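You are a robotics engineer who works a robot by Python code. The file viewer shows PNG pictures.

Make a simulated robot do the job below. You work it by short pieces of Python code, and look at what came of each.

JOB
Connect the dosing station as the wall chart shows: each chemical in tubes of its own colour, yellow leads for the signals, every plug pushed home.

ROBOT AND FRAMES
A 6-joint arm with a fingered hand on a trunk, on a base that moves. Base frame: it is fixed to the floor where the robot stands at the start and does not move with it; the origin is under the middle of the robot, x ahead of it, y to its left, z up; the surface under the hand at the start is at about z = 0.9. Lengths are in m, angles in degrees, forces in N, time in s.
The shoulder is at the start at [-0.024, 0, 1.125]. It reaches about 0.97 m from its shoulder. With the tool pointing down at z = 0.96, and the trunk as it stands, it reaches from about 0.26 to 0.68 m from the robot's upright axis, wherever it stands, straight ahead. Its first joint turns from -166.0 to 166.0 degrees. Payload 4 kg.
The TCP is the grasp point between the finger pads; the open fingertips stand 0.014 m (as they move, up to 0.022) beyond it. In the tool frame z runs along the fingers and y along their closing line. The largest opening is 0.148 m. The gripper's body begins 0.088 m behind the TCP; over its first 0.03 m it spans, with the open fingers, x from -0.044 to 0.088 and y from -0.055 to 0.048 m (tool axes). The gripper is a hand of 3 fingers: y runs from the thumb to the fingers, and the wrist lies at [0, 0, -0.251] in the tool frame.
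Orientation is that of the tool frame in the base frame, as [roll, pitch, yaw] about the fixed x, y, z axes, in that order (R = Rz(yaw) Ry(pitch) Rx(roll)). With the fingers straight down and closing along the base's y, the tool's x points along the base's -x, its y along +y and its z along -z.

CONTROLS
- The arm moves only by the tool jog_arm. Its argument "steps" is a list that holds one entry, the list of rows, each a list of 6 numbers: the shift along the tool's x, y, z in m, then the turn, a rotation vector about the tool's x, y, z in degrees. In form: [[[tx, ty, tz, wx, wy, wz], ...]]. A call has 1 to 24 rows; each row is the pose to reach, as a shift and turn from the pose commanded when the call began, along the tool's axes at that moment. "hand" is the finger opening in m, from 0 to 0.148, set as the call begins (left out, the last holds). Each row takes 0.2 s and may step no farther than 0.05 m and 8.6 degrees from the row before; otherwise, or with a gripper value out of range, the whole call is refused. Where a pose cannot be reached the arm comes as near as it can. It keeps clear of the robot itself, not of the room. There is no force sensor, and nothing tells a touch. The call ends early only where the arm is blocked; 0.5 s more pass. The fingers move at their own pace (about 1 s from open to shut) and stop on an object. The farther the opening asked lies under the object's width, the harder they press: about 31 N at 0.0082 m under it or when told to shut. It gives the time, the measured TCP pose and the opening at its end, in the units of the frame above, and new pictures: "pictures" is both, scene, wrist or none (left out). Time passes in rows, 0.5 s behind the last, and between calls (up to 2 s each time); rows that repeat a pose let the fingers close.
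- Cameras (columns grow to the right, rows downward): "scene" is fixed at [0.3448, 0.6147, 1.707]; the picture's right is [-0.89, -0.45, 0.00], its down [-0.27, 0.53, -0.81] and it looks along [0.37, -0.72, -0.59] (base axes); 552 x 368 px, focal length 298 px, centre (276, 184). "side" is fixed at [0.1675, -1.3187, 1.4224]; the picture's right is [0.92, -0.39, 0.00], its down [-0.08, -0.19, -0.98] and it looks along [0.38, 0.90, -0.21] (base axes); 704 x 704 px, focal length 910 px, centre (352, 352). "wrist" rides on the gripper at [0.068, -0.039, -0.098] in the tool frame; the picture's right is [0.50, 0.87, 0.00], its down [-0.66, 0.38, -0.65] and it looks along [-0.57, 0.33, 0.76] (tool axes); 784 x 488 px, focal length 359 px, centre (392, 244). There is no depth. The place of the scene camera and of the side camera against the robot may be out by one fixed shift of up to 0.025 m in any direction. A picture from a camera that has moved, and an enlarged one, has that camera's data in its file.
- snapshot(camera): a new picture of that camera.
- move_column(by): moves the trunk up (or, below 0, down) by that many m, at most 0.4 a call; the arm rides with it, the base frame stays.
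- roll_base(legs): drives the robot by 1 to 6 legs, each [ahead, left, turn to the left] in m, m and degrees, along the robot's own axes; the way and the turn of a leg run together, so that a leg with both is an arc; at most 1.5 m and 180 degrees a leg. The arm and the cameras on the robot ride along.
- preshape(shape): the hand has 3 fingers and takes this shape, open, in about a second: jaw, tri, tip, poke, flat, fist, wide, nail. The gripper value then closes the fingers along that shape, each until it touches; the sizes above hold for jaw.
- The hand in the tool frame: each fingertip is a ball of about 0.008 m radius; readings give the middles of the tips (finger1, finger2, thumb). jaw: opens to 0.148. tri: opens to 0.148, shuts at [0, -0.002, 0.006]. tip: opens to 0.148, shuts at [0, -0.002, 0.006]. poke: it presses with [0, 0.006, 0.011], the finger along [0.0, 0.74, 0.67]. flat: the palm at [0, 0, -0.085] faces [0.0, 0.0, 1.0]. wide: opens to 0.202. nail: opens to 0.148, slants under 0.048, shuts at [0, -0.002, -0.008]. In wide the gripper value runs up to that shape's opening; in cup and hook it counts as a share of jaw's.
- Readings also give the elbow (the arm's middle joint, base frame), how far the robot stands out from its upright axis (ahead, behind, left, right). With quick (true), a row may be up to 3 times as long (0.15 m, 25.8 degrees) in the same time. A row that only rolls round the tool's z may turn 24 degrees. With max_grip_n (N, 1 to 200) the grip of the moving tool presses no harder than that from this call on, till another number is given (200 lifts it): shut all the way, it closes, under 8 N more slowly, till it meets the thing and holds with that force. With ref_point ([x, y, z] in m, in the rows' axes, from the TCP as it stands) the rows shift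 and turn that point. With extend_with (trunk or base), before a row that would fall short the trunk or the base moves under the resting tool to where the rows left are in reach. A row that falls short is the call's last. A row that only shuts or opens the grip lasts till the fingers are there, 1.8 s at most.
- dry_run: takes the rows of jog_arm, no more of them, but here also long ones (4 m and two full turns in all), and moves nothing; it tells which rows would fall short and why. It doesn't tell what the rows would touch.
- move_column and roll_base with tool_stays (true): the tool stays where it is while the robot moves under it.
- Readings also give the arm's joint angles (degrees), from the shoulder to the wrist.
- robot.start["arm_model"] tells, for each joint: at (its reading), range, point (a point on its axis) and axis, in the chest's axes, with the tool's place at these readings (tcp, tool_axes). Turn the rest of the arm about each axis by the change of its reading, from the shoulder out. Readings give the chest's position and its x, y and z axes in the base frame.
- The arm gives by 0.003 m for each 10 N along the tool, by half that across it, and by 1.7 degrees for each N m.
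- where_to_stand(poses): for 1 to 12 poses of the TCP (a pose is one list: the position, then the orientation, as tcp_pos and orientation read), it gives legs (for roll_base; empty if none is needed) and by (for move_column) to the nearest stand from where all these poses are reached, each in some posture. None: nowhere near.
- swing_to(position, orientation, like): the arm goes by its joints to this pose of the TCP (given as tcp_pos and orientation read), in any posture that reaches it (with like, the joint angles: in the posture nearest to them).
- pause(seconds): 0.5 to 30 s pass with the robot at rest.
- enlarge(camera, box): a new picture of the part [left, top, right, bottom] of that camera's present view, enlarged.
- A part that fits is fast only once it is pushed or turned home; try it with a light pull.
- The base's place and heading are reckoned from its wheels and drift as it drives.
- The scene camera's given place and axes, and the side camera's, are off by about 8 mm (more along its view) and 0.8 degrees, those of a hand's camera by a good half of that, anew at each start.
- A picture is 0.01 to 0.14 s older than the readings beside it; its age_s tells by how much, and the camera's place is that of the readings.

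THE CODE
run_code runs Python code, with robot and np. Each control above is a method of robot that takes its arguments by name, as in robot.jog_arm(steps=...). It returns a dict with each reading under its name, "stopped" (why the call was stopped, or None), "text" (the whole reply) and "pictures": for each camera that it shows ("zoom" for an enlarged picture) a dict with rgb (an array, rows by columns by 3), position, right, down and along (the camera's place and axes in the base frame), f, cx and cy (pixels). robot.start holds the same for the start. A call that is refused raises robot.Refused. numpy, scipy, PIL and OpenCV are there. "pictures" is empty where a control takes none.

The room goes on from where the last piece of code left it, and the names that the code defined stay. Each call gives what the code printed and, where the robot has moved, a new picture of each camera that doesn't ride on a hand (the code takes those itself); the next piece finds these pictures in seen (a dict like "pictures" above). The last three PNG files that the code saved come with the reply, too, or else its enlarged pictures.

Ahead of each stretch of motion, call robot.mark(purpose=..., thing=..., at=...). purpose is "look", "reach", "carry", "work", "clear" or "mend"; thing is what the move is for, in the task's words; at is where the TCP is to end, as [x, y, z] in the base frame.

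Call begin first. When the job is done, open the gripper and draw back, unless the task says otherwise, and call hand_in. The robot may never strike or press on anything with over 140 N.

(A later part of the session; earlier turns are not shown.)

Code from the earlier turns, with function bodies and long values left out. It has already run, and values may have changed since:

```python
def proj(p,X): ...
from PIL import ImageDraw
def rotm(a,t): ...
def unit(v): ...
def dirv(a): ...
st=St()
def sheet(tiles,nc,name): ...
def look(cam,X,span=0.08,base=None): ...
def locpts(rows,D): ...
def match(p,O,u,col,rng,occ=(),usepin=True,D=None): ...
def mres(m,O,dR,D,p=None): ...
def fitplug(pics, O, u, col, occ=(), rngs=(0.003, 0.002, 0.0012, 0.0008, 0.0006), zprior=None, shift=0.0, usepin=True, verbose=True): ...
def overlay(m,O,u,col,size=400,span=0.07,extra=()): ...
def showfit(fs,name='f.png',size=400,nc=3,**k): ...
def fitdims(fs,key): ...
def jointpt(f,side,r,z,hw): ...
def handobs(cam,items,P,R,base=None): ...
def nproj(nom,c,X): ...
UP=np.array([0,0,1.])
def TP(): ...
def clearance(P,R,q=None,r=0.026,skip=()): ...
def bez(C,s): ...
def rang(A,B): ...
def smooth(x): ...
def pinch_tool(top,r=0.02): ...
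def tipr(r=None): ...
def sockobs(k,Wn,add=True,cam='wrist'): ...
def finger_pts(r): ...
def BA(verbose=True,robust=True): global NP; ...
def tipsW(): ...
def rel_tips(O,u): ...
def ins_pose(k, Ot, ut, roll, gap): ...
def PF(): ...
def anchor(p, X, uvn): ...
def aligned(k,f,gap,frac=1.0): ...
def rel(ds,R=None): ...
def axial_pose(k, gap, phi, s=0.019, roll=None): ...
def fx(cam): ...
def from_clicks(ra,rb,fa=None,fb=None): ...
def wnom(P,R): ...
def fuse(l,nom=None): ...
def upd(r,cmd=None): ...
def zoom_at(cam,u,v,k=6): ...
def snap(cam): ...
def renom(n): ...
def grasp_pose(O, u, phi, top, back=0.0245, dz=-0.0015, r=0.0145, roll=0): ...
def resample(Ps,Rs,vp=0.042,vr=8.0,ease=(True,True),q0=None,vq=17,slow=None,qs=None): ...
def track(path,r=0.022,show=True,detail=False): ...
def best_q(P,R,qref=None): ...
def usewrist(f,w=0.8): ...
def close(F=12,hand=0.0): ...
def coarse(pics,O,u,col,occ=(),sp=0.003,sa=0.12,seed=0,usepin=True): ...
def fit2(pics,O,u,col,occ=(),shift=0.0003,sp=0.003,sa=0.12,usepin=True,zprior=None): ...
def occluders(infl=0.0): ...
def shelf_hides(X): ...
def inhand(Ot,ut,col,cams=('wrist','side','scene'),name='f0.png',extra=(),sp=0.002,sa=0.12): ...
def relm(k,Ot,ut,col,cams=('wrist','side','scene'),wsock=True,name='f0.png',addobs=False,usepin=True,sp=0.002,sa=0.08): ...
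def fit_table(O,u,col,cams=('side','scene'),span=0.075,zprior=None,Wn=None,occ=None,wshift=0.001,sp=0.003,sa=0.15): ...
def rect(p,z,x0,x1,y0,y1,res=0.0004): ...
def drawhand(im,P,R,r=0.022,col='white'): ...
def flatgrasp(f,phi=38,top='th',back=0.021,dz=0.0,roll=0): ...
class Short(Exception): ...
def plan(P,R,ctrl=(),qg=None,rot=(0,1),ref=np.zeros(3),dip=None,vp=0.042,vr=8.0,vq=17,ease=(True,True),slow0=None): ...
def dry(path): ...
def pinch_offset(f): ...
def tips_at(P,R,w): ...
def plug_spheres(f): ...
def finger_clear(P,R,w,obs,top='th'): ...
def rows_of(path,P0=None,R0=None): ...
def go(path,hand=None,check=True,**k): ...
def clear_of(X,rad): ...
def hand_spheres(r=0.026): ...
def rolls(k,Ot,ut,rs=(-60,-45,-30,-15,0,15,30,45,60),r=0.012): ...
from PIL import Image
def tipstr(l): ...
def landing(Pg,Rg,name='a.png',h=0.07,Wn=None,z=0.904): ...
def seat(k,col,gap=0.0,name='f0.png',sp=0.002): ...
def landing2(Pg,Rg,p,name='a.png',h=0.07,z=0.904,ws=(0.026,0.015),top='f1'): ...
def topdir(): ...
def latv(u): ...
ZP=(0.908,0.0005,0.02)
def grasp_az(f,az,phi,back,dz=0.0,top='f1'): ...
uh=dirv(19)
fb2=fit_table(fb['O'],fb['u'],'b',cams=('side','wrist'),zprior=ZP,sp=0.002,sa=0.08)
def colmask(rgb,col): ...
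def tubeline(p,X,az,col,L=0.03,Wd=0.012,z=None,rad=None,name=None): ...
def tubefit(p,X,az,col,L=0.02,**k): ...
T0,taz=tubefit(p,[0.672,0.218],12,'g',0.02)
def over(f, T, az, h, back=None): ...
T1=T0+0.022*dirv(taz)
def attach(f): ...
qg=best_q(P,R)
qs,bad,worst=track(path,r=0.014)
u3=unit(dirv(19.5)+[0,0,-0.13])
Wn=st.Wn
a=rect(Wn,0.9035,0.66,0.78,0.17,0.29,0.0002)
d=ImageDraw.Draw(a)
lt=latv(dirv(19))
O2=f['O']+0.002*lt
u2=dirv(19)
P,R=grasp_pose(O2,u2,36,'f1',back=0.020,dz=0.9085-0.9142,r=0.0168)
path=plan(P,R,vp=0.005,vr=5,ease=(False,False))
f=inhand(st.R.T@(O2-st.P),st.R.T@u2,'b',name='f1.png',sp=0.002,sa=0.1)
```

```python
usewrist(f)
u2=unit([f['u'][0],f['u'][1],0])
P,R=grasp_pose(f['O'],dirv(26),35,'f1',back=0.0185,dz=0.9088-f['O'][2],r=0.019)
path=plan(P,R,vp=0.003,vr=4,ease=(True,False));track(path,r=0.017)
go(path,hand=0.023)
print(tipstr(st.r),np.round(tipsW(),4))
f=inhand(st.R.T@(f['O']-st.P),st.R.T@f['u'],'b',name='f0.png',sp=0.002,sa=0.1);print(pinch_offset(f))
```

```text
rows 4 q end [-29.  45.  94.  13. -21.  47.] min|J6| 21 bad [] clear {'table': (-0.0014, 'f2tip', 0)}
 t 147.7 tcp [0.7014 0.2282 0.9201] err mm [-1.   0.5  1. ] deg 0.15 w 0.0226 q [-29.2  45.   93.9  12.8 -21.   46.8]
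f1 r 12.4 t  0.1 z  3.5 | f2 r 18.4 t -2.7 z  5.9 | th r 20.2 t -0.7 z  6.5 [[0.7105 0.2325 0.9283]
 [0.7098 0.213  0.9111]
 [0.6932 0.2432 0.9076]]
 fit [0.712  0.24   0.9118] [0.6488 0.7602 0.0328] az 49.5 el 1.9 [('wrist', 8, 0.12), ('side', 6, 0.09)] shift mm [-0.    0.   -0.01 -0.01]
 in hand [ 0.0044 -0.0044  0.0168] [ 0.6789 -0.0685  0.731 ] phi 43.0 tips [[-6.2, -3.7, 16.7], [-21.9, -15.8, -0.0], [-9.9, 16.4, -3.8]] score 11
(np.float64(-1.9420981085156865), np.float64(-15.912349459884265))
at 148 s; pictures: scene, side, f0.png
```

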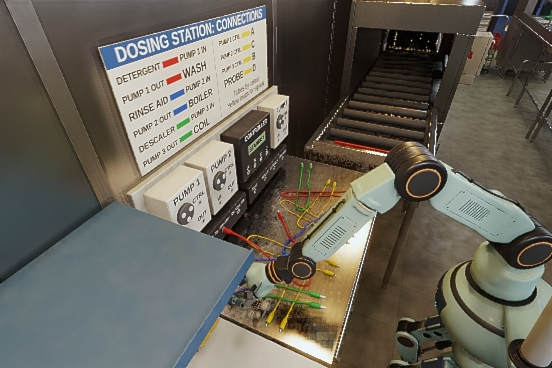

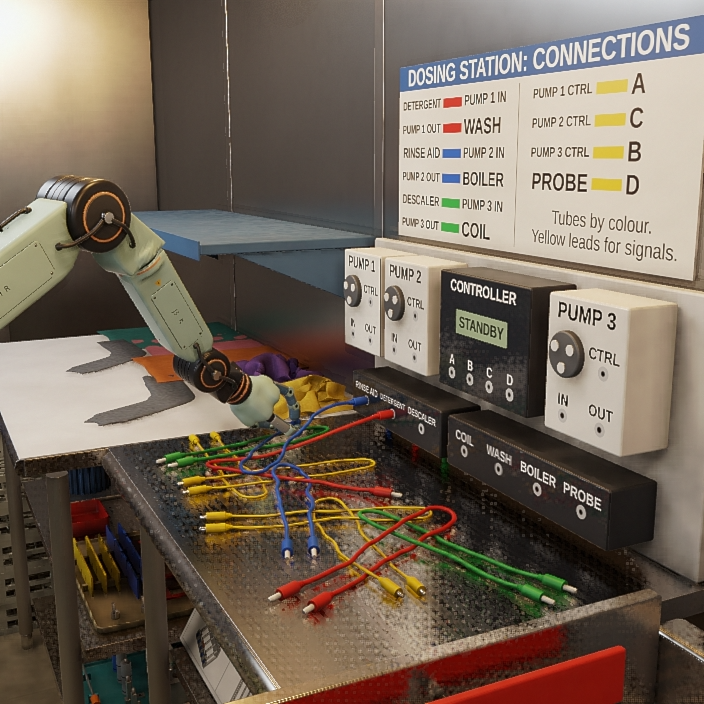

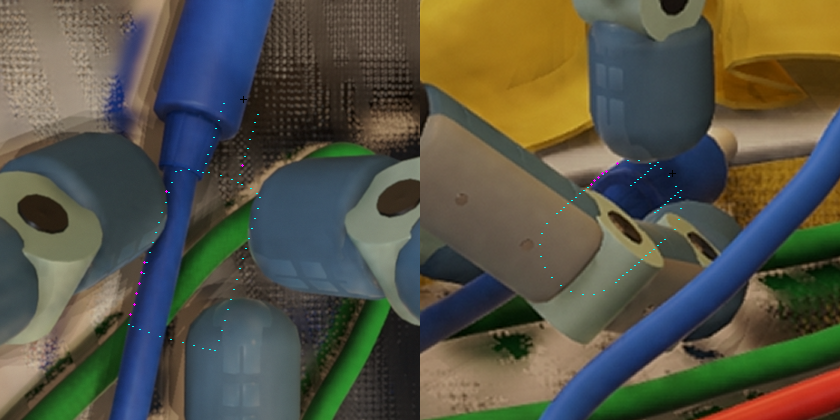

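```python
Wn=snap('wrist')
a=rect(Wn,0.906,0.66,0.80,0.18,0.32,0.0002);a.save('a.png')
fb=fit_table(np.array([0.738,0.265,0.908]),dirv(45),'b',cams=('side','wrist'),Wn=Wn,zprior=ZP,sp=0.006,sa=0.2)
showfit([fb],'f.png',480,2)
```

```text
fit [0.733  0.2708 0.9077] [0.6404 0.7676 0.0243] az 50.2 el 1.4 [('side', 8, 0.13), ('wrist', 56, 0.04)] shift mm [-0.07 -0.02  0.59  0.01]
  score 66
at 148 s; pictures: a.png, f.png
```

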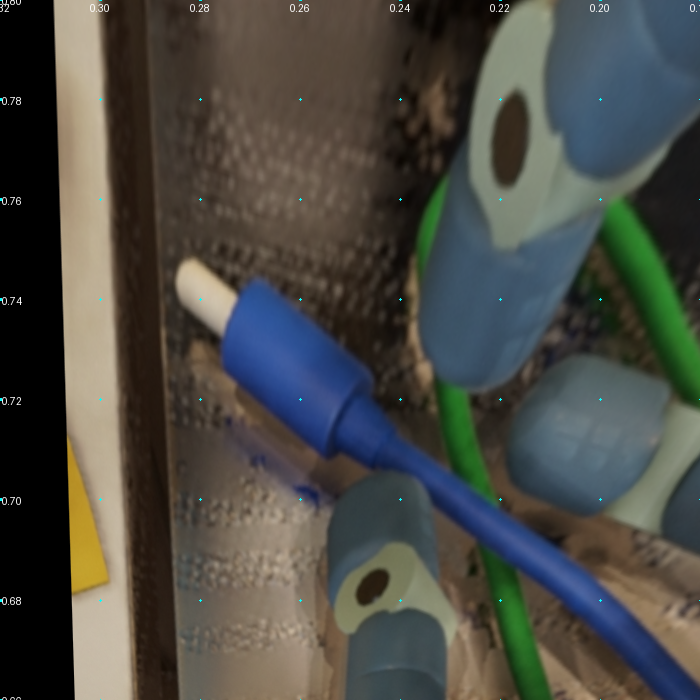

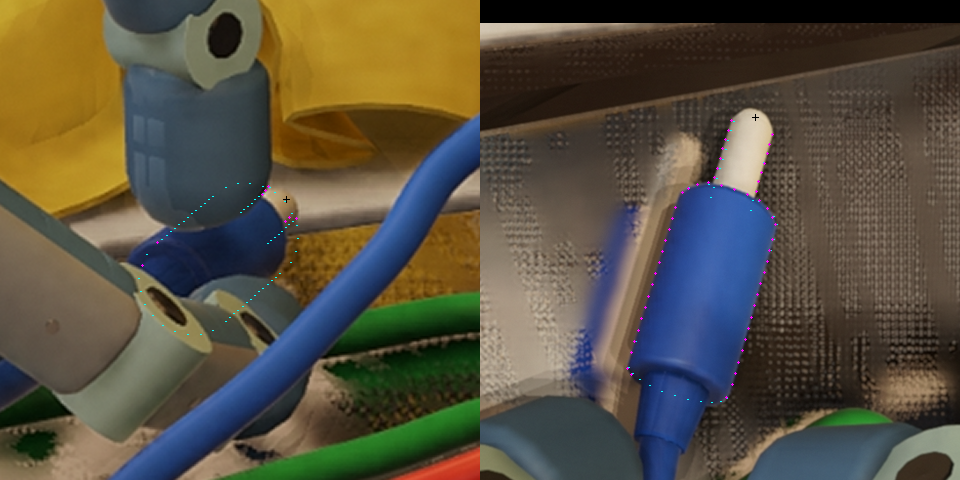

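```python
Pg,Rg=flatgrasp(fb,44,'f1',back=0.0185)
Pp=Pg+0.02*UP
robot.mark(purpose='mend',thing='blue tube plug for PUMP 2 IN',at=list(map(float,Pg)))
qg=best_q(Pp,Rg);path=plan(Pp,Rg,ctrl=[st.P+0.025*UP],qg=qg,rot=(0.1,1));qs,bad,worst=track(path,r=0.021)
go(path,hand=0.027,max_grip_n=15);print(tipstr(st.r))
Wn=snap('wrist')
fb=fit_table(fb['O'],fb['u'],'b',cams=('side','wrist'),Wn=Wn,zprior=ZP,sp=0.004,sa=0.15)
showfit([fb],'f.png',480,2);usewrist(fb)
Pg,Rg=flatgrasp(fb,44,'f1',back=0.0185)
landing2(Pg,Rg,Wn,h=0.07,ws=(0.027,0.015))
```

```text
rows 8 q end [-24.  48.  75.  67.  18. -27.] min|J6| 4 bad [] clear {'table': (0.0037, 'thtip', 0), 'tubeRINSE': (0.0193, 'f2pip', 6)}
 t 149.9 tcp [0.7245 0.258  0.9339] err mm [ 2.2  0.1 -2.4] deg 0.43 w 0.0258 q [-24.   48.5  75.5  68.1  17.2 -28.4]
f1 r 20.4 t  0.3 z  6.1 | f2 r 21.3 t -0.7 z  5.8 | th r 21.2 t  0.0 z  7.1
 fit [0.7317 0.2707 0.908 ] [0.6559 0.7549 0.0022] az 49.0 el 0.1 [('side', 28, 0.04), ('wrist', 43, 0.11)] shift mm [ 0.03 -0.07 -0.75 -0.1 ]
  score 63
at 150 s; pictures: scene, side, f.png, a.png
```

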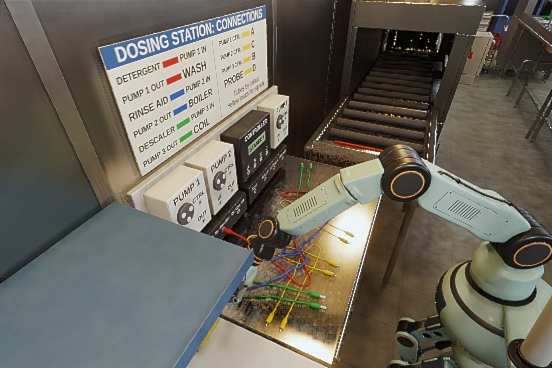

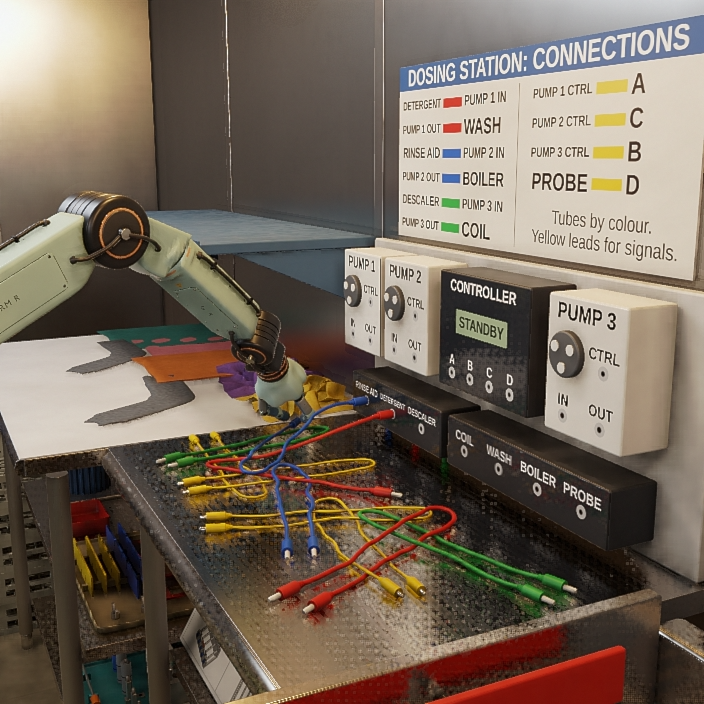

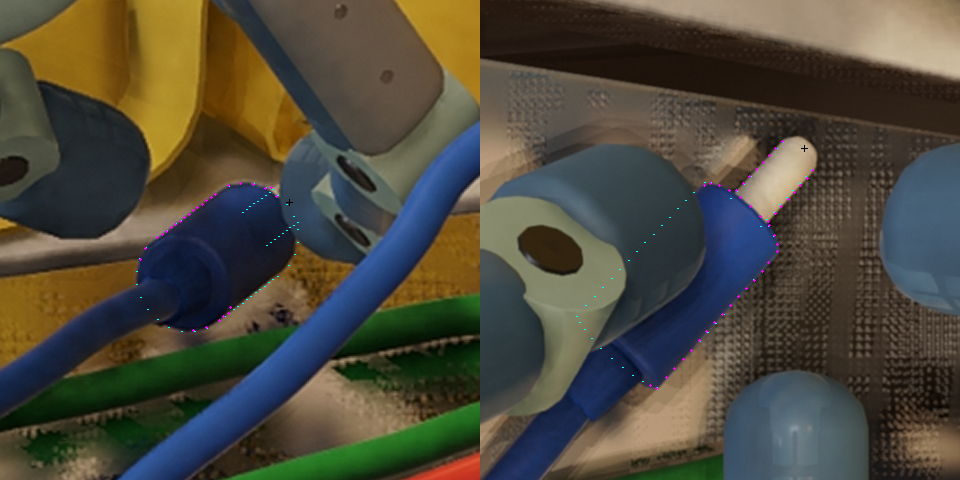

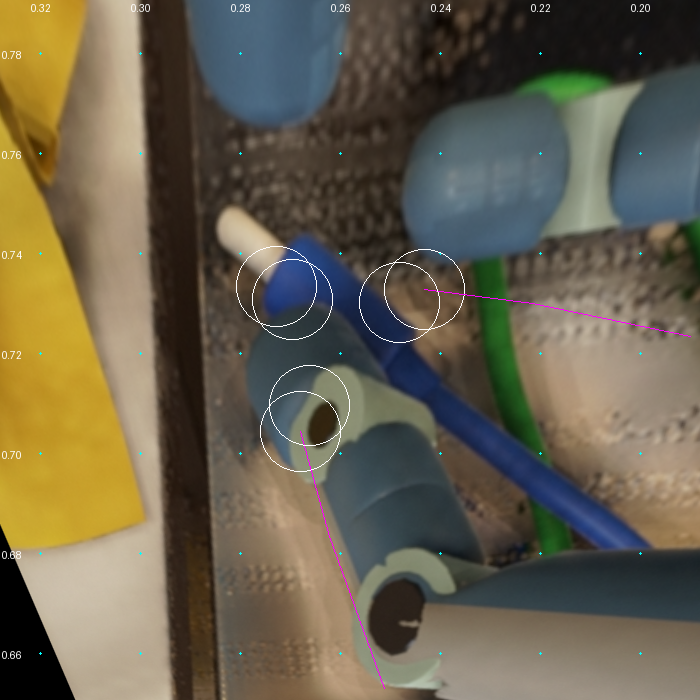

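```python
T1,taz=tubefit(Wn,[0.715,0.2265],16,'g',0.02);print(T1,taz)
Po=Pg+0.0035*UP
robot.mark(purpose='reach',thing='blue tube plug for PUMP 2 IN',at=list(map(float,Pg)))
go([(Po+0.007*UP,Rg),(Po+0.002*UP,Rg),(Po,Rg)]);print(tipstr(st.r),np.round(tipsW(),4),rel_tips(fb['O'],fb['u']))
T=tipsW();C=(T[1]+T[2])/2;uh=unit([fb['u'][0],fb['u'][1],0]);lt=latv(uh);dl=(fb['O']-C)@lt
P0=st.P.copy();R0=st.R.copy()
go([(P0-d*UP+dl*lt,R0) for d in (0.001,0.002,0.003,0.0035)],hand=0.0105,max_grip_n=6)
print(tipstr(st.r),np.round(tipsW(),4))
f=attach(fit_table(fb['O'],fb['u'],'b',cams=('side','wrist'),zprior=ZP,sp=0.002,sa=0.1));showfit([f],'f0.png',420,2);print(rel_tips(f['O'],f['u']),pinch_offset(f))
```

```text
tube [ 0.6  0.8  1.1  1.1  0.8  0.6  0.1 -0.6 -1.2 -1.8] w 5.8 exp 6.7
[0.7148 0.227  0.9035] 11.084657112842038
 t 150.8 tcp [0.72   0.2571 0.9219] err mm [-0.7 -1.   2.1] deg 0.28 w 0.0259 q [-24.2  49.2  76.5  72.3  16.2 -31.7]
f1 r 20.4 t  0.3 z  6.1 | f2 r 21.3 t -0.7 z  5.8 | th r 21.2 t  0.0 z  7.1 [[0.7325 0.2709 0.9323]
 [0.7323 0.2426 0.9106]
 [0.7046 0.2674 0.9094]] [[0.7, -0.5, 24.3], [-20.8, -18.9, 2.6], [-20.2, 18.3, 1.5]]
 t 152.1 tcp [0.7196 0.258  0.9184] err mm [-0.2  0.7  0.1] deg 0.04 w 0.0134 q [-24.2  49.5  76.5  73.6  16.1 -33. ]
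f1 r  7.7 t -0.4 z  3.1 | f2 r 13.3 t -3.9 z  5.2 | th r 12.5 t -0.4 z  5.6 [[0.7242 0.264  0.9218]
 [0.7306 0.2503 0.9124]
 [0.7111 0.2646 0.9098]]
 fit [0.7324 0.2726 0.908 ] [ 0.5977  0.8014 -0.0201] az 53.3 el -1.2 [('side', 10, 0.03), ('wrist', 23, 0.08)] shift mm [-0.   -0.01 -0.01  0.01]
  score 36
[[-12.1, 1.4, 13.6], [-19.1, -12.0, 4.0], [-19.2, 12.2, 1.5]] (np.float64(2.7610591430632105), np.float64(-19.137298996526063))
at 152 s; pictures: scene, side, f0.png
```

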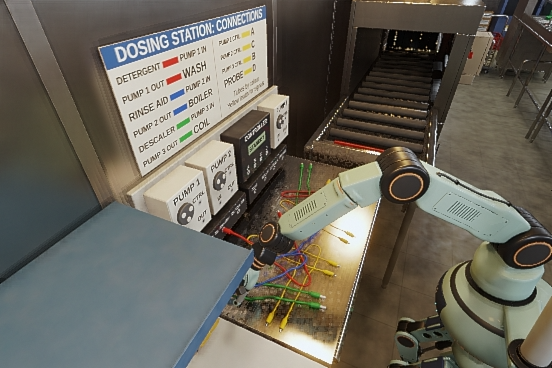

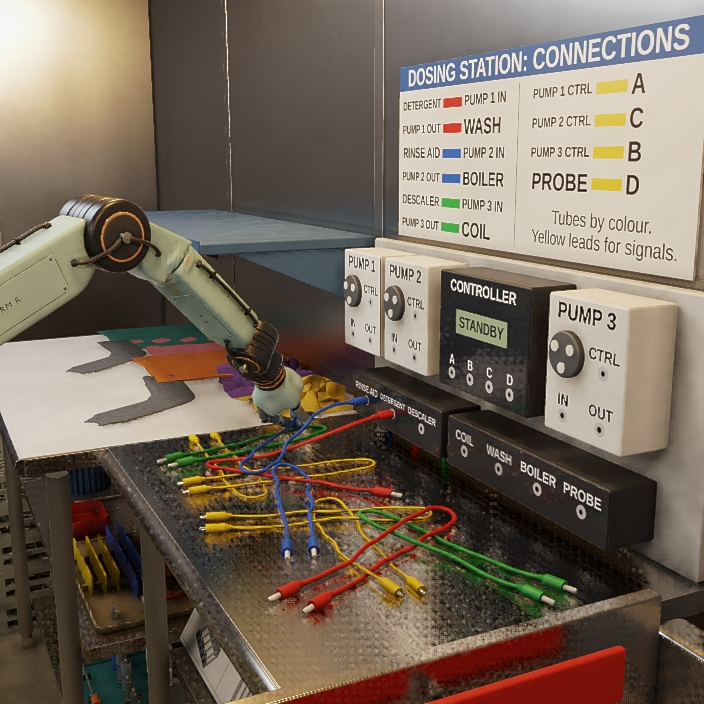

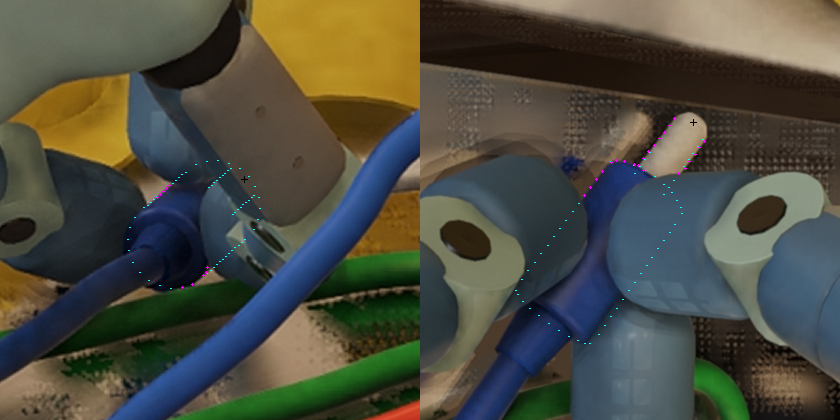

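```python
T1=np.array([0.705,0.2247,0.9036])
P,R=over(f,T1,30,0.0025)
robot.mark(purpose='carry',thing='blue tube plug onto the green tube, for a deeper grip',at=list(map(float,P)))
qg=best_q(P,R);path=plan(P,R,ctrl=[st.P+0.022*UP,P+0.012*UP],qg=qg,vp=0.02,rot=(0.1,0.9),ease=(True,False));qs,bad,worst=track(path,r=0.014)
go(path);print(tipstr(st.r),np.round(tipsW(),4))
f=inhand(f['Ot'],f['ut'],'b',name='f1.png');print(pinch_offset(f))
Wn=st.Wn
def tubeview(f,Wn,name='a.png',h=0.05):
    a=rect(Wn,0.9035,f['O'][0]-h-0.01,f['O'][0]+h-0.01,f['O'][1]-h,f['O'][1]+h,0.0002);d=ImageDraw.Draw(a)
    d.line([a.T(f['O']),a.T(f['O']-0.026*f['u'])],fill='white',width=3)
    for t in tipsW(): x,y=a.T(t);d.ellipse([x-40,y-40,x+40,y+40],outline='white')
    a.save(name)
tubeview(f,Wn)
```

```text
rows 6 q end [-29.  44.  88.  45.  -7.  14.] min|J6| 1 bad [] clear {'table': (0.0058, 'f2tip', 0), 'tubeRINSE': (0.0223, 'f2pip', 0)}
 t 153.7 tcp [0.7056 0.2247 0.9263] err mm [ 1.6 -1.2 -0.4] deg 0.29 w 0.0121 q [-28.9  43.7  88.3  42.4  -6.6  17.5]
f1 r  9.9 t  1.0 z  3.8 | f2 r 14.6 t -3.9 z  4.5 | th r 12.5 t -0.4 z  5.6 [[0.7147 0.228  0.9308]
 [0.7124 0.2118 0.9203]
 [0.7005 0.2341 0.9177]]
 fit [0.726  0.2338 0.9156] [0.7245 0.6233 0.2942] az 40.7 el 17.1 [('wrist', 21, 0.13), ('side', 11, 0.25)] shift mm [ 0.    0.   -0.01 -0.01]
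 in hand [0.0064 0.0044 0.0235] [0.8617 0.2097 0.4621] phi 62.5 tips [[-7.3, 2.9, 18.2], [-22.2, -7.9, 11.7], [-17.6, 16.8, 7.7]] score 34
(np.float64(10.280347101418787), np.float64(-19.90749728466832))
at 154 s; pictures: scene, side, f1.png, a.png
```

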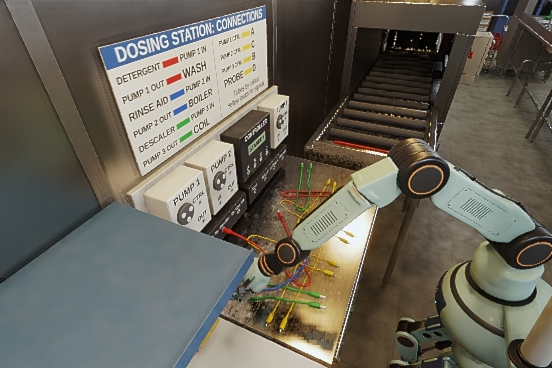

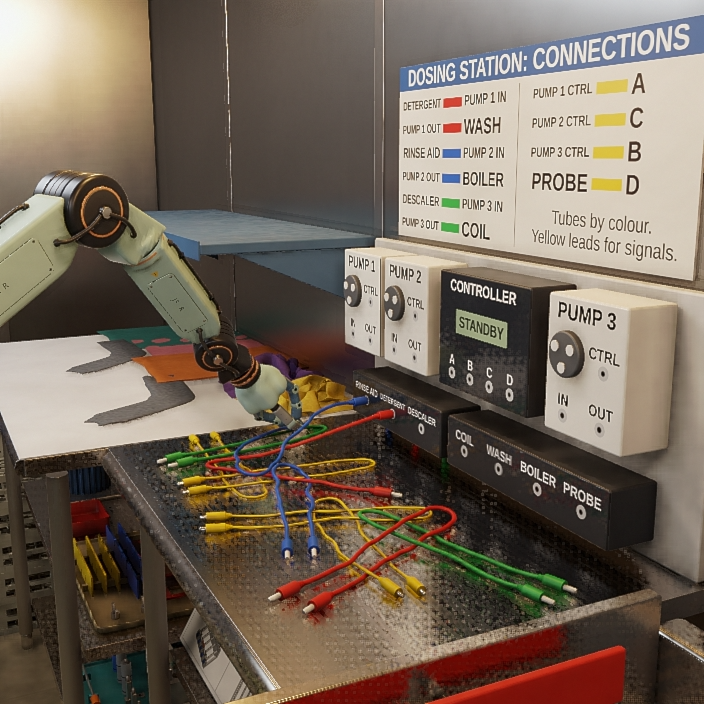

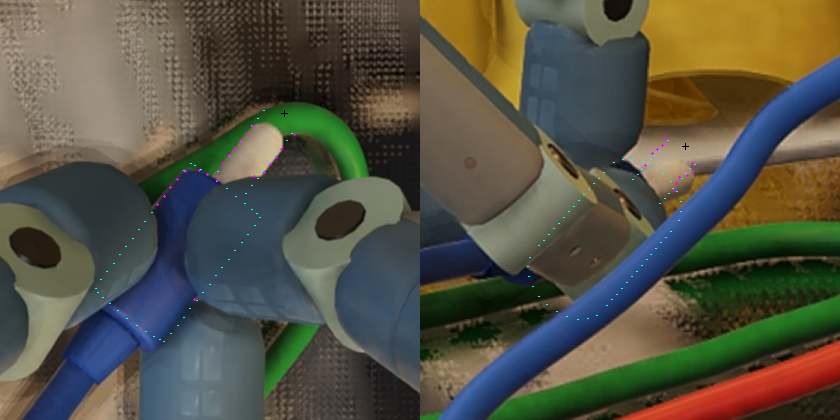

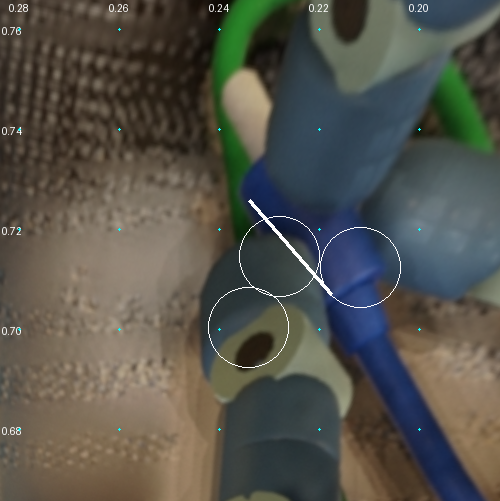

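```python
T=tipsW();C=(T[1]+T[2])/2;u0=dirv(33)
f=attach(fit_table(C+0.019*u0-0.003*UP,u0,'b',cams=('wrist',),Wn=Wn,zprior=(0.9158,0.0015,0.08),sp=0.001,sa=0.06,wshift=0.0003));showfit([f],'f0.png',420,1);print(rel_tips(f['O'],f['u']),pinch_offset(f))
p=look('scene',np.array([0.68,0.22,0.9035]),0.12)
a=rect(p,0.9035,0.62,0.78,0.17,0.29,0.0002);b=rect(Wn,0.9035,0.62,0.78,0.17,0.29,0.0002)
s=look('side',C,0.09)
sheet([a,b,Image.fromarray(s['rgb']).resize((600,600))],3,'a.png')
```

```text
fit [0.7229 0.2332 0.9172] [0.8615 0.5068 0.0298] az 30.5 el 1.7 [('wrist', 22, 0.1)] shift mm [-0.01 -0.  ]
  score 27
[[-9.3, -0.4, 13.9], [-19.7, -13.2, 3.6], [-18.8, 12.1, 1.1]] (np.float64(2.3759219200336834), np.float64(-19.269951231739377))
at 154 s; pictures: f0.png, a.png
```

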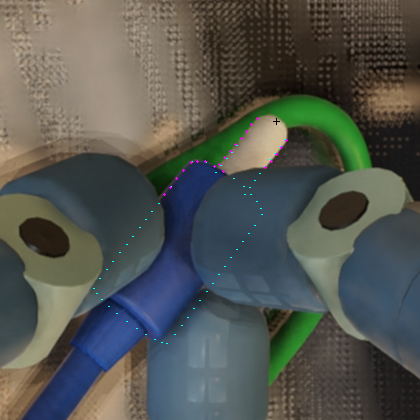

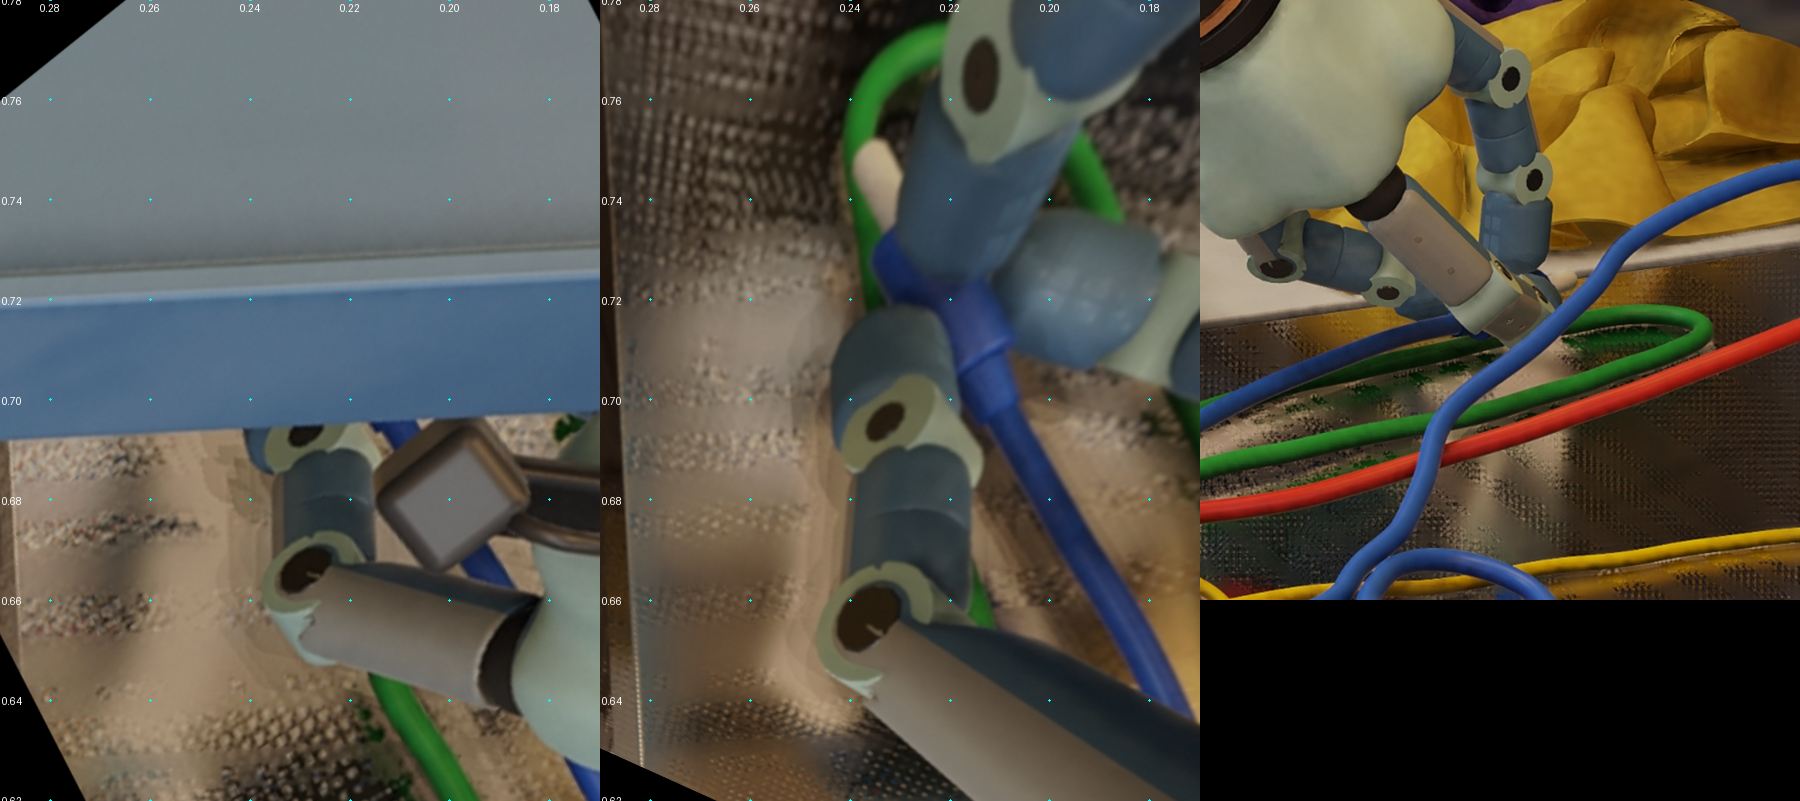

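```python
T=tipsW();C=(T[1]+T[2])/2;tl=latv(dirv(18));dl=(np.array([0.705,0.230,0])-C)@tl;print(dl)
def about(C,dC,dR): return (C+dC+dR@(st.P-C),dR@st.R)
lt=latv(dirv(31));rot=lambda a:rotm(lt,-np.radians(a))
print((rot(9)@st.R)[:,2],st.R[:,2])
robot.mark(purpose='work',thing='seat the blue tube plug deeper in the fingers',at=list(map(float,st.P+dl*tl-0.01*UP)))
path=[about(C,dl*tl*a+z*UP,rot(r_)) for a,z,r_ in ((0.5,0.0015,0),(1,0.001,1),(1,-0.003,3),(1,-0.007,6),(1,-0.011,8),(1,-0.013,9))]
st.planq=None;track(path,r=0.014)
go(path,max_grip_n=3);print(tipstr(st.r),np.round(tipsW(),4))
Wn=snap('wrist');T=tipsW();C=(T[1]+T[2])/2
f=attach(fit_table(np.r_[(C+0.019*u0)[:2],0.9142],u0,'b',cams=('wrist','side'),Wn=Wn,zprior=(0.9142,0.0015,0.08),sp=0.002,sa=0.1,wshift=0.0003));showfit([f],'f0.png',480,2);print(rel_tips(f['O'],f['u']),pinch_offset(f))
```

```text
0.007179810023102447
[ 0.7326  0.3678 -0.5728] [ 0.6471  0.3164 -0.6936]
 rows 6 q end [-29.  46.  94.  11. -22.  50.] min|J6| 7 bad [] clear {'table': (-0.0057, 'f2tip', 5)}
 t 155.4 tcp [0.7017 0.2318 0.9176] err mm [-0.7  0.8  4.3] deg 0.48 w 0.0109 q [-29.4  45.7  93.5  11.9 -21.8  48.5]
f1 r 12.8 t  0.1 z  5.1 | f2 r 13.6 t -7.1 z  6.3 | th r 10.4 t -0.2 z  6.5 [[0.7121 0.2365 0.9252]
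 [0.7127 0.2202 0.9132]
 [0.6999 0.2409 0.9096]]
 fit [0.7226 0.2422 0.9136] [0.7815 0.594  0.1909] az 37.2 el 11.0 [('wrist', 24, 0.14), ('side', 15, 0.06)] shift mm [-0.07  0.02  0.04 -0.06]
  score 35
[[-9.3, 1.9, 13.6], [-20.9, -11.5, 3.7], [-19.3, 12.8, -0.3]] (np.float64(1.7435179085970813), np.float64(-20.092547205156812))
at 155 s; pictures: scene, side, f0.png
```

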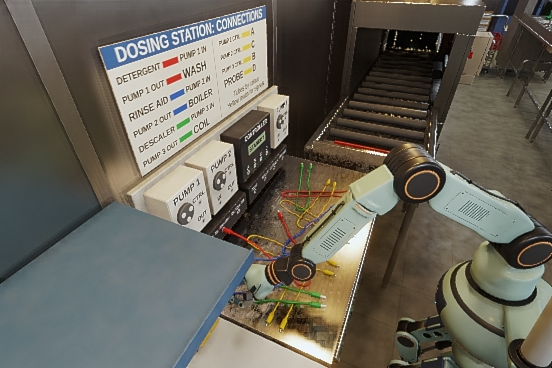

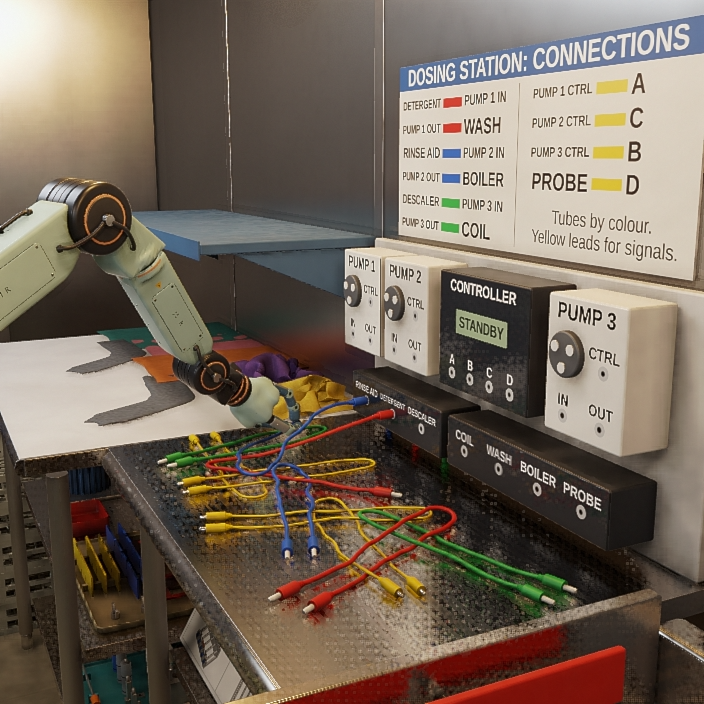

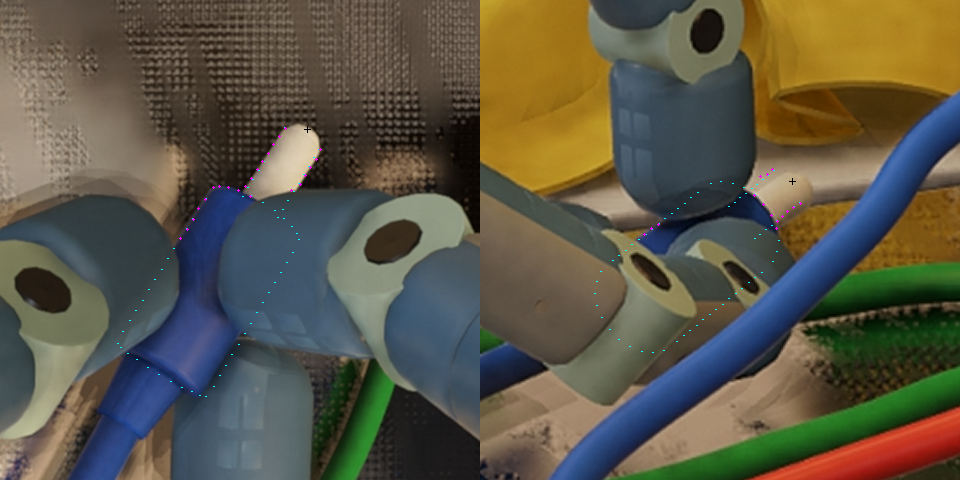

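```python
tubeview(f,Wn,'b.png',0.06)
s=look('side',C,0.09)
sheet([Image.open('b.png'),Image.fromarray(s['rgb']).resize((600,600))],2,'a.png')
Image.fromarray(Wn['rgb']).save('w.png')
```

```text
at 155 s; pictures: b.png, a.png, w.png
```

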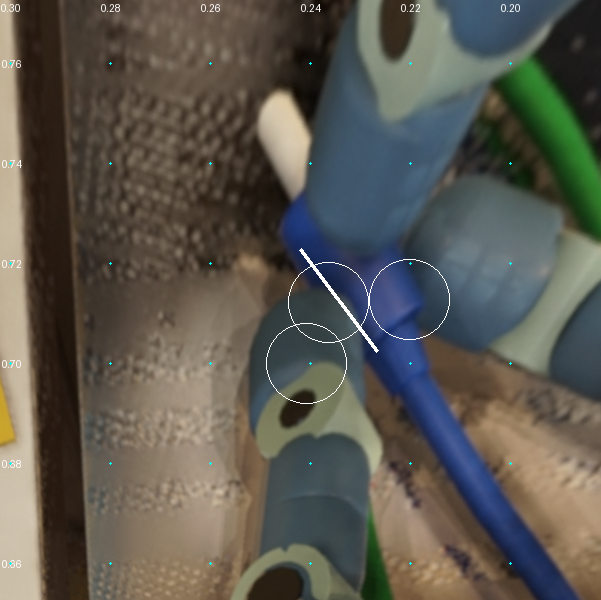

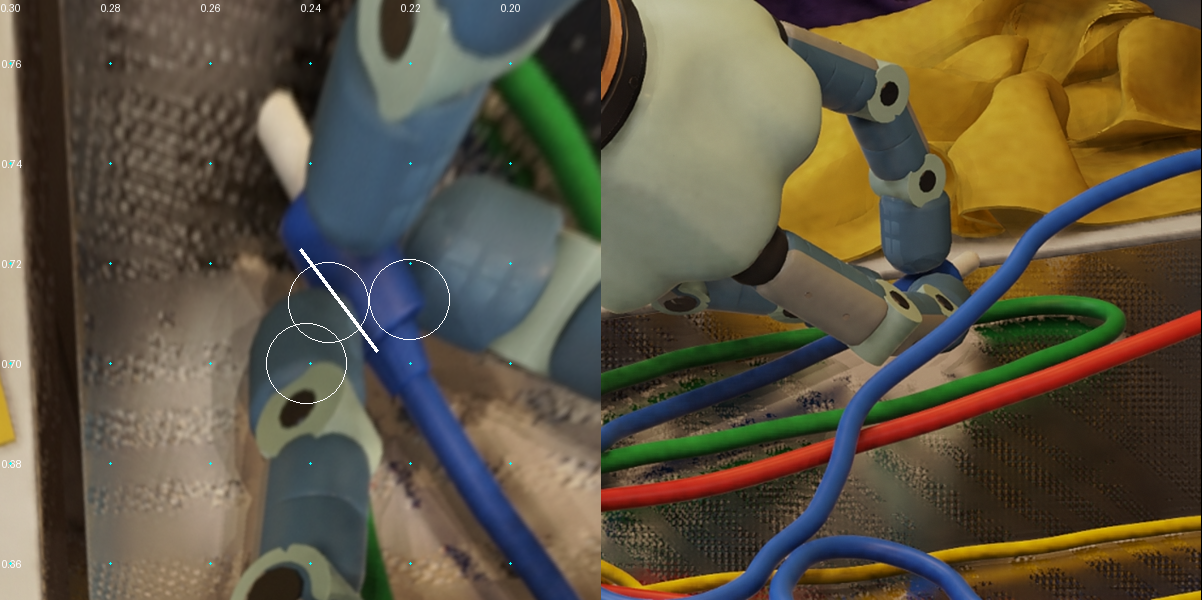

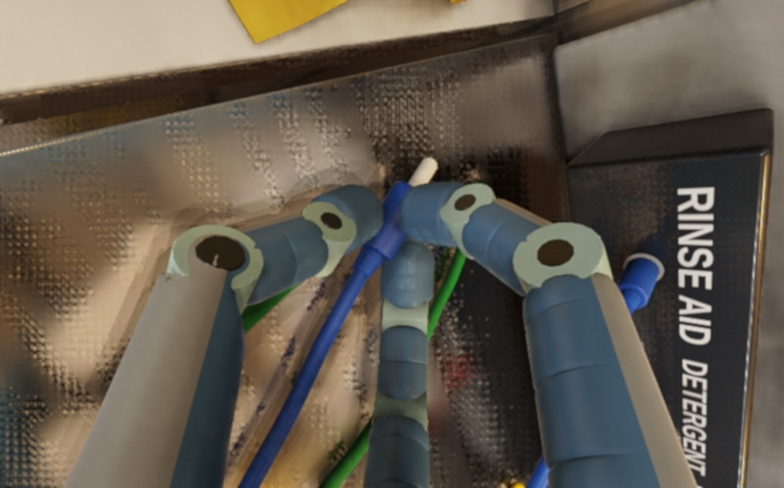

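```python
ps=look('side',C,0.05);pw=look('wrist',C,0.05,Wn);pc=look('scene',np.array([0.68,0.225,0.905]),0.08)
def marks(p,Xs,size=700):
    im=Image.fromarray(p['rgb']);k=size/im.size[1];im=im.resize((int(im.size[0]*k),size));d=ImageDraw.Draw(im)
    for X in Xs: x,y=proj(p,X)*k;d.ellipse([x-4,y-4,x+4,y+4],outline='magenta')
    w=im.size[0];return im.crop(((w-size)//2,0,(w+size)//2,size))
Xs=[f['O']+a*f['u'] for a in (0.016,0,-0.026,-0.036,-0.05)]+list(tipsW())
sheet([marks(ps,Xs),marks(pw,Xs)],2,'a.png');marks(pc,Xs).save('b.png')
```

```text
at 155 s; pictures: a.png, b.png
```

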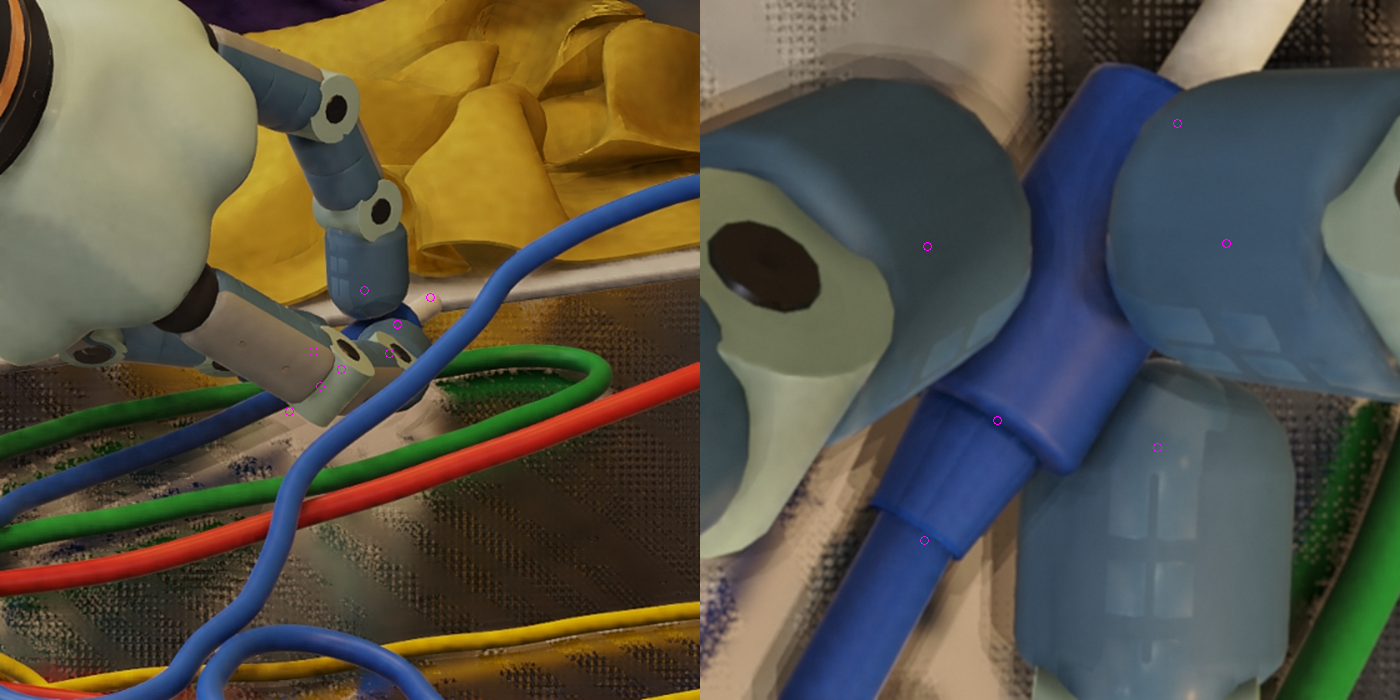

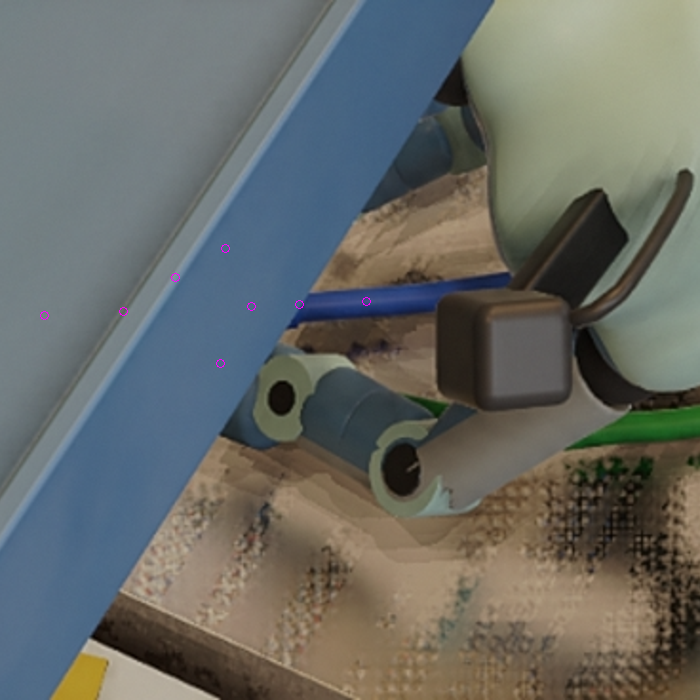

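```python
T=tipsW();C=(T[1]+T[2])/2
robot.mark(purpose='mend',thing='blue tube plug, turned along the green tube',at=list(map(float,st.P+0.008*UP)))
path=[about(C,z*UP+dy*np.array([0,1,0.]),rotm(UP,np.radians(a))) for z,a,dy in ((0.007,0,0),(0.012,-6,0),(0.013,-12,0.0005),(0.013,-17,0.001))]
st.planq=None;track(path,r=0.014)
go(path,max_grip_n=6);print(tipstr(st.r),np.round(tipsW(),4))
Wn=snap('wrist');T=tipsW();C=(T[1]+T[2])/2;u0=st.R@f['ut']
f=attach(fit_table(C+0.02*u0-0.0005*UP,u0,'b',cams=('wrist','side'),Wn=Wn,sp=0.002,sa=0.1,wshift=0.0003));showfit([f],'f0.png',480,2);print(rel_tips(f['O'],f['u']),pinch_offset(f))
tubeview(f,Wn,'b.png',0.06)
```

```text
rows 4 q end [-36.  46.  90.  58. -29.  19.] min|J6| 21 bad [] clear {'table': (0.0057, 'f2tip', 0)}
 t 156.7 tcp [0.7028 0.2334 0.9253] err mm [ 0.5 -0.6 -5.2] deg 0.76 w 0.0101 q [-35.6  46.8  89.3  58.6 -28.2  17.5]
f1 r 11.6 t -0.5 z  5.1 | f2 r 15.3 t -2.9 z  6.9 | th r 13.3 t  0.4 z  6.2 [[0.7135 0.2355 0.9319]
 [0.7077 0.2194 0.917 ]
 [0.7024 0.2453 0.9167]]
 fit [0.7247 0.2366 0.9164] [0.9566 0.2351 0.1722] az 13.8 el 9.9 [('wrist', 19, 0.1), ('side', 27, 0.2)] shift mm [-0.07  0.03  0.04 -0.07]
  score 32
[[-8.4, 1.6, 17.2], [-20.3, -12.6, 4.1], [-19.3, 13.8, 3.7]] (np.float64(3.965566441660599), np.float64(-19.75558860458212))
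at 157 s; pictures: scene, side, f0.png, b.png
```

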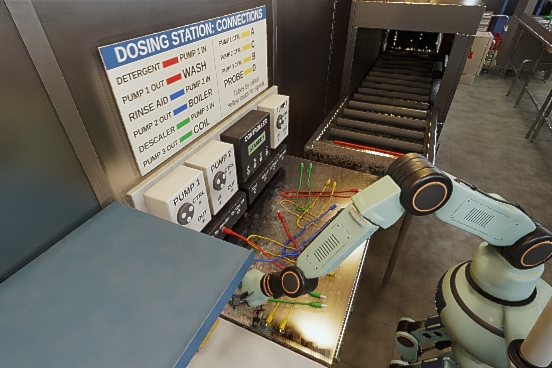

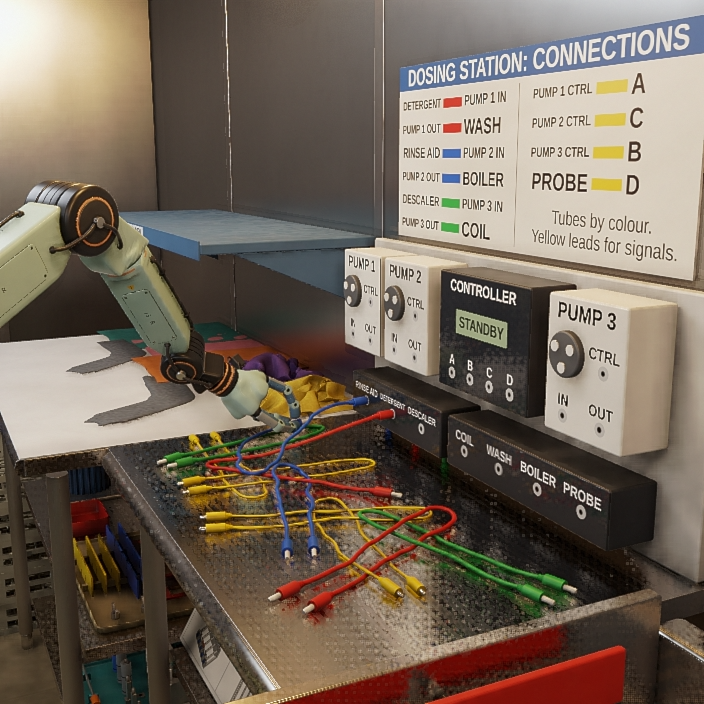

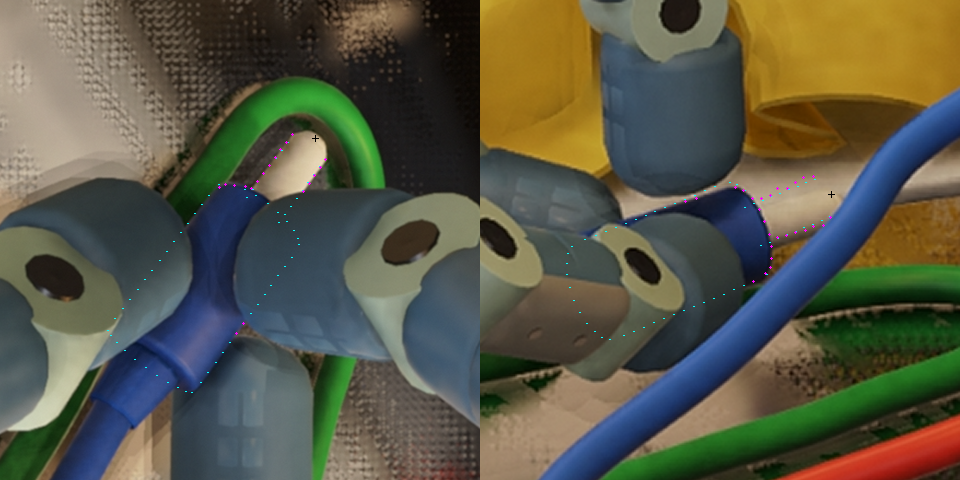

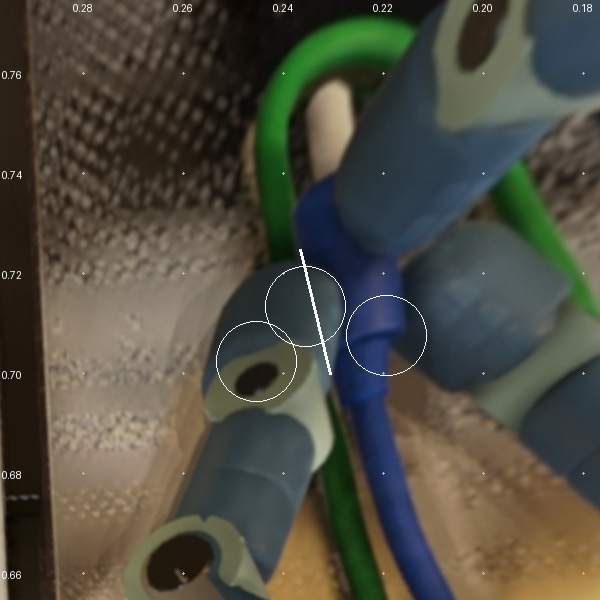

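```python
uh=dirv(13.5);lt=latv(uh);P0=st.P.copy();R0=st.R.copy()
robot.mark(purpose='work',thing='seat the blue tube plug deeper in the fingers',at=list(map(float,st.P-0.008*UP)))
go([(P0+0.002*lt+0.0015*UP,R0),(P0+0.0028*lt-0.0005*UP,R0)])
P0=st.P.copy();R0=st.R.copy();dz=tipsW()[2][2]-0.9090-0.0012;print(dz)
r=robot.jog_arm(steps=[rows_of([(P0+a*uh-b*dz*UP,R0) for a,b in ((0.0007,0.35),(0.002,0.75),(0.003,1.0))])],hand=0.018)
print(tipstr(r),r['width'],r['time'])
r=robot.jog_arm(steps=[[list(map(float,np.r_[R0.T@(-d*UP),0,0,0])) for d in (0.001,0.0015,0.0015)]],hand=0.0115,max_grip_n=6);upd(r)
print(tipstr(st.r),st.r['width'],st.r['time'],np.round(tipsW(),4))
Wn=snap('wrist');T=tipsW();C=(T[1]+T[2])/2
f=attach(fit_table(np.r_[(C+0.02*uh)[:2],0.9142],dirv(16),'b',cams=('wrist','side'),Wn=Wn,sp=0.002,sa=0.1,wshift=0.0003));showfit([f],'f0.png',480,2);print(rel_tips(f['O'],f['u']),pinch_offset(f))
```

```text
t 157.6 tcp [0.7017 0.2362 0.9263] err mm [-0.5  0.1  1.5] deg 0.11 w 0.011 q [-35.9  46.9  89.2  58.9 -28.4  17.3]
0.0070272327059735865
f1 r 16.1 t -0.4 z  4.7 | f2 r 17.4 t -3.1 z  5.8 | th r 17.0 t -0.6 z  5.4 0.0178 158.7
f1 r 11.5 t  0.2 z  3.3 | f2 r 11.7 t -1.7 z  3.8 | th r 12.4 t -0.3 z  5.2 0.0137 159.8 [[0.7141 0.2382 0.9247]
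 [0.7071 0.2264 0.9113]
 [0.7037 0.2477 0.9091]]
 fit [0.7184 0.2432 0.9203] [ 0.966   0.2301 -0.1183] az 13.4 el -6.8 [('wrist', 13, 0.15), ('side', 3, 0.13)] shift mm [ 0. -0. -0.  0.]
  score 2
[[-5.8, -3.8, 3.8], [-13.8, -13.8, -10.7], [-11.8, 7.8, -12.7]] (np.float64(-6.0765873190763235), np.float64(-12.807272226912202))
at 160 s; pictures: scene, side, f0.png
```

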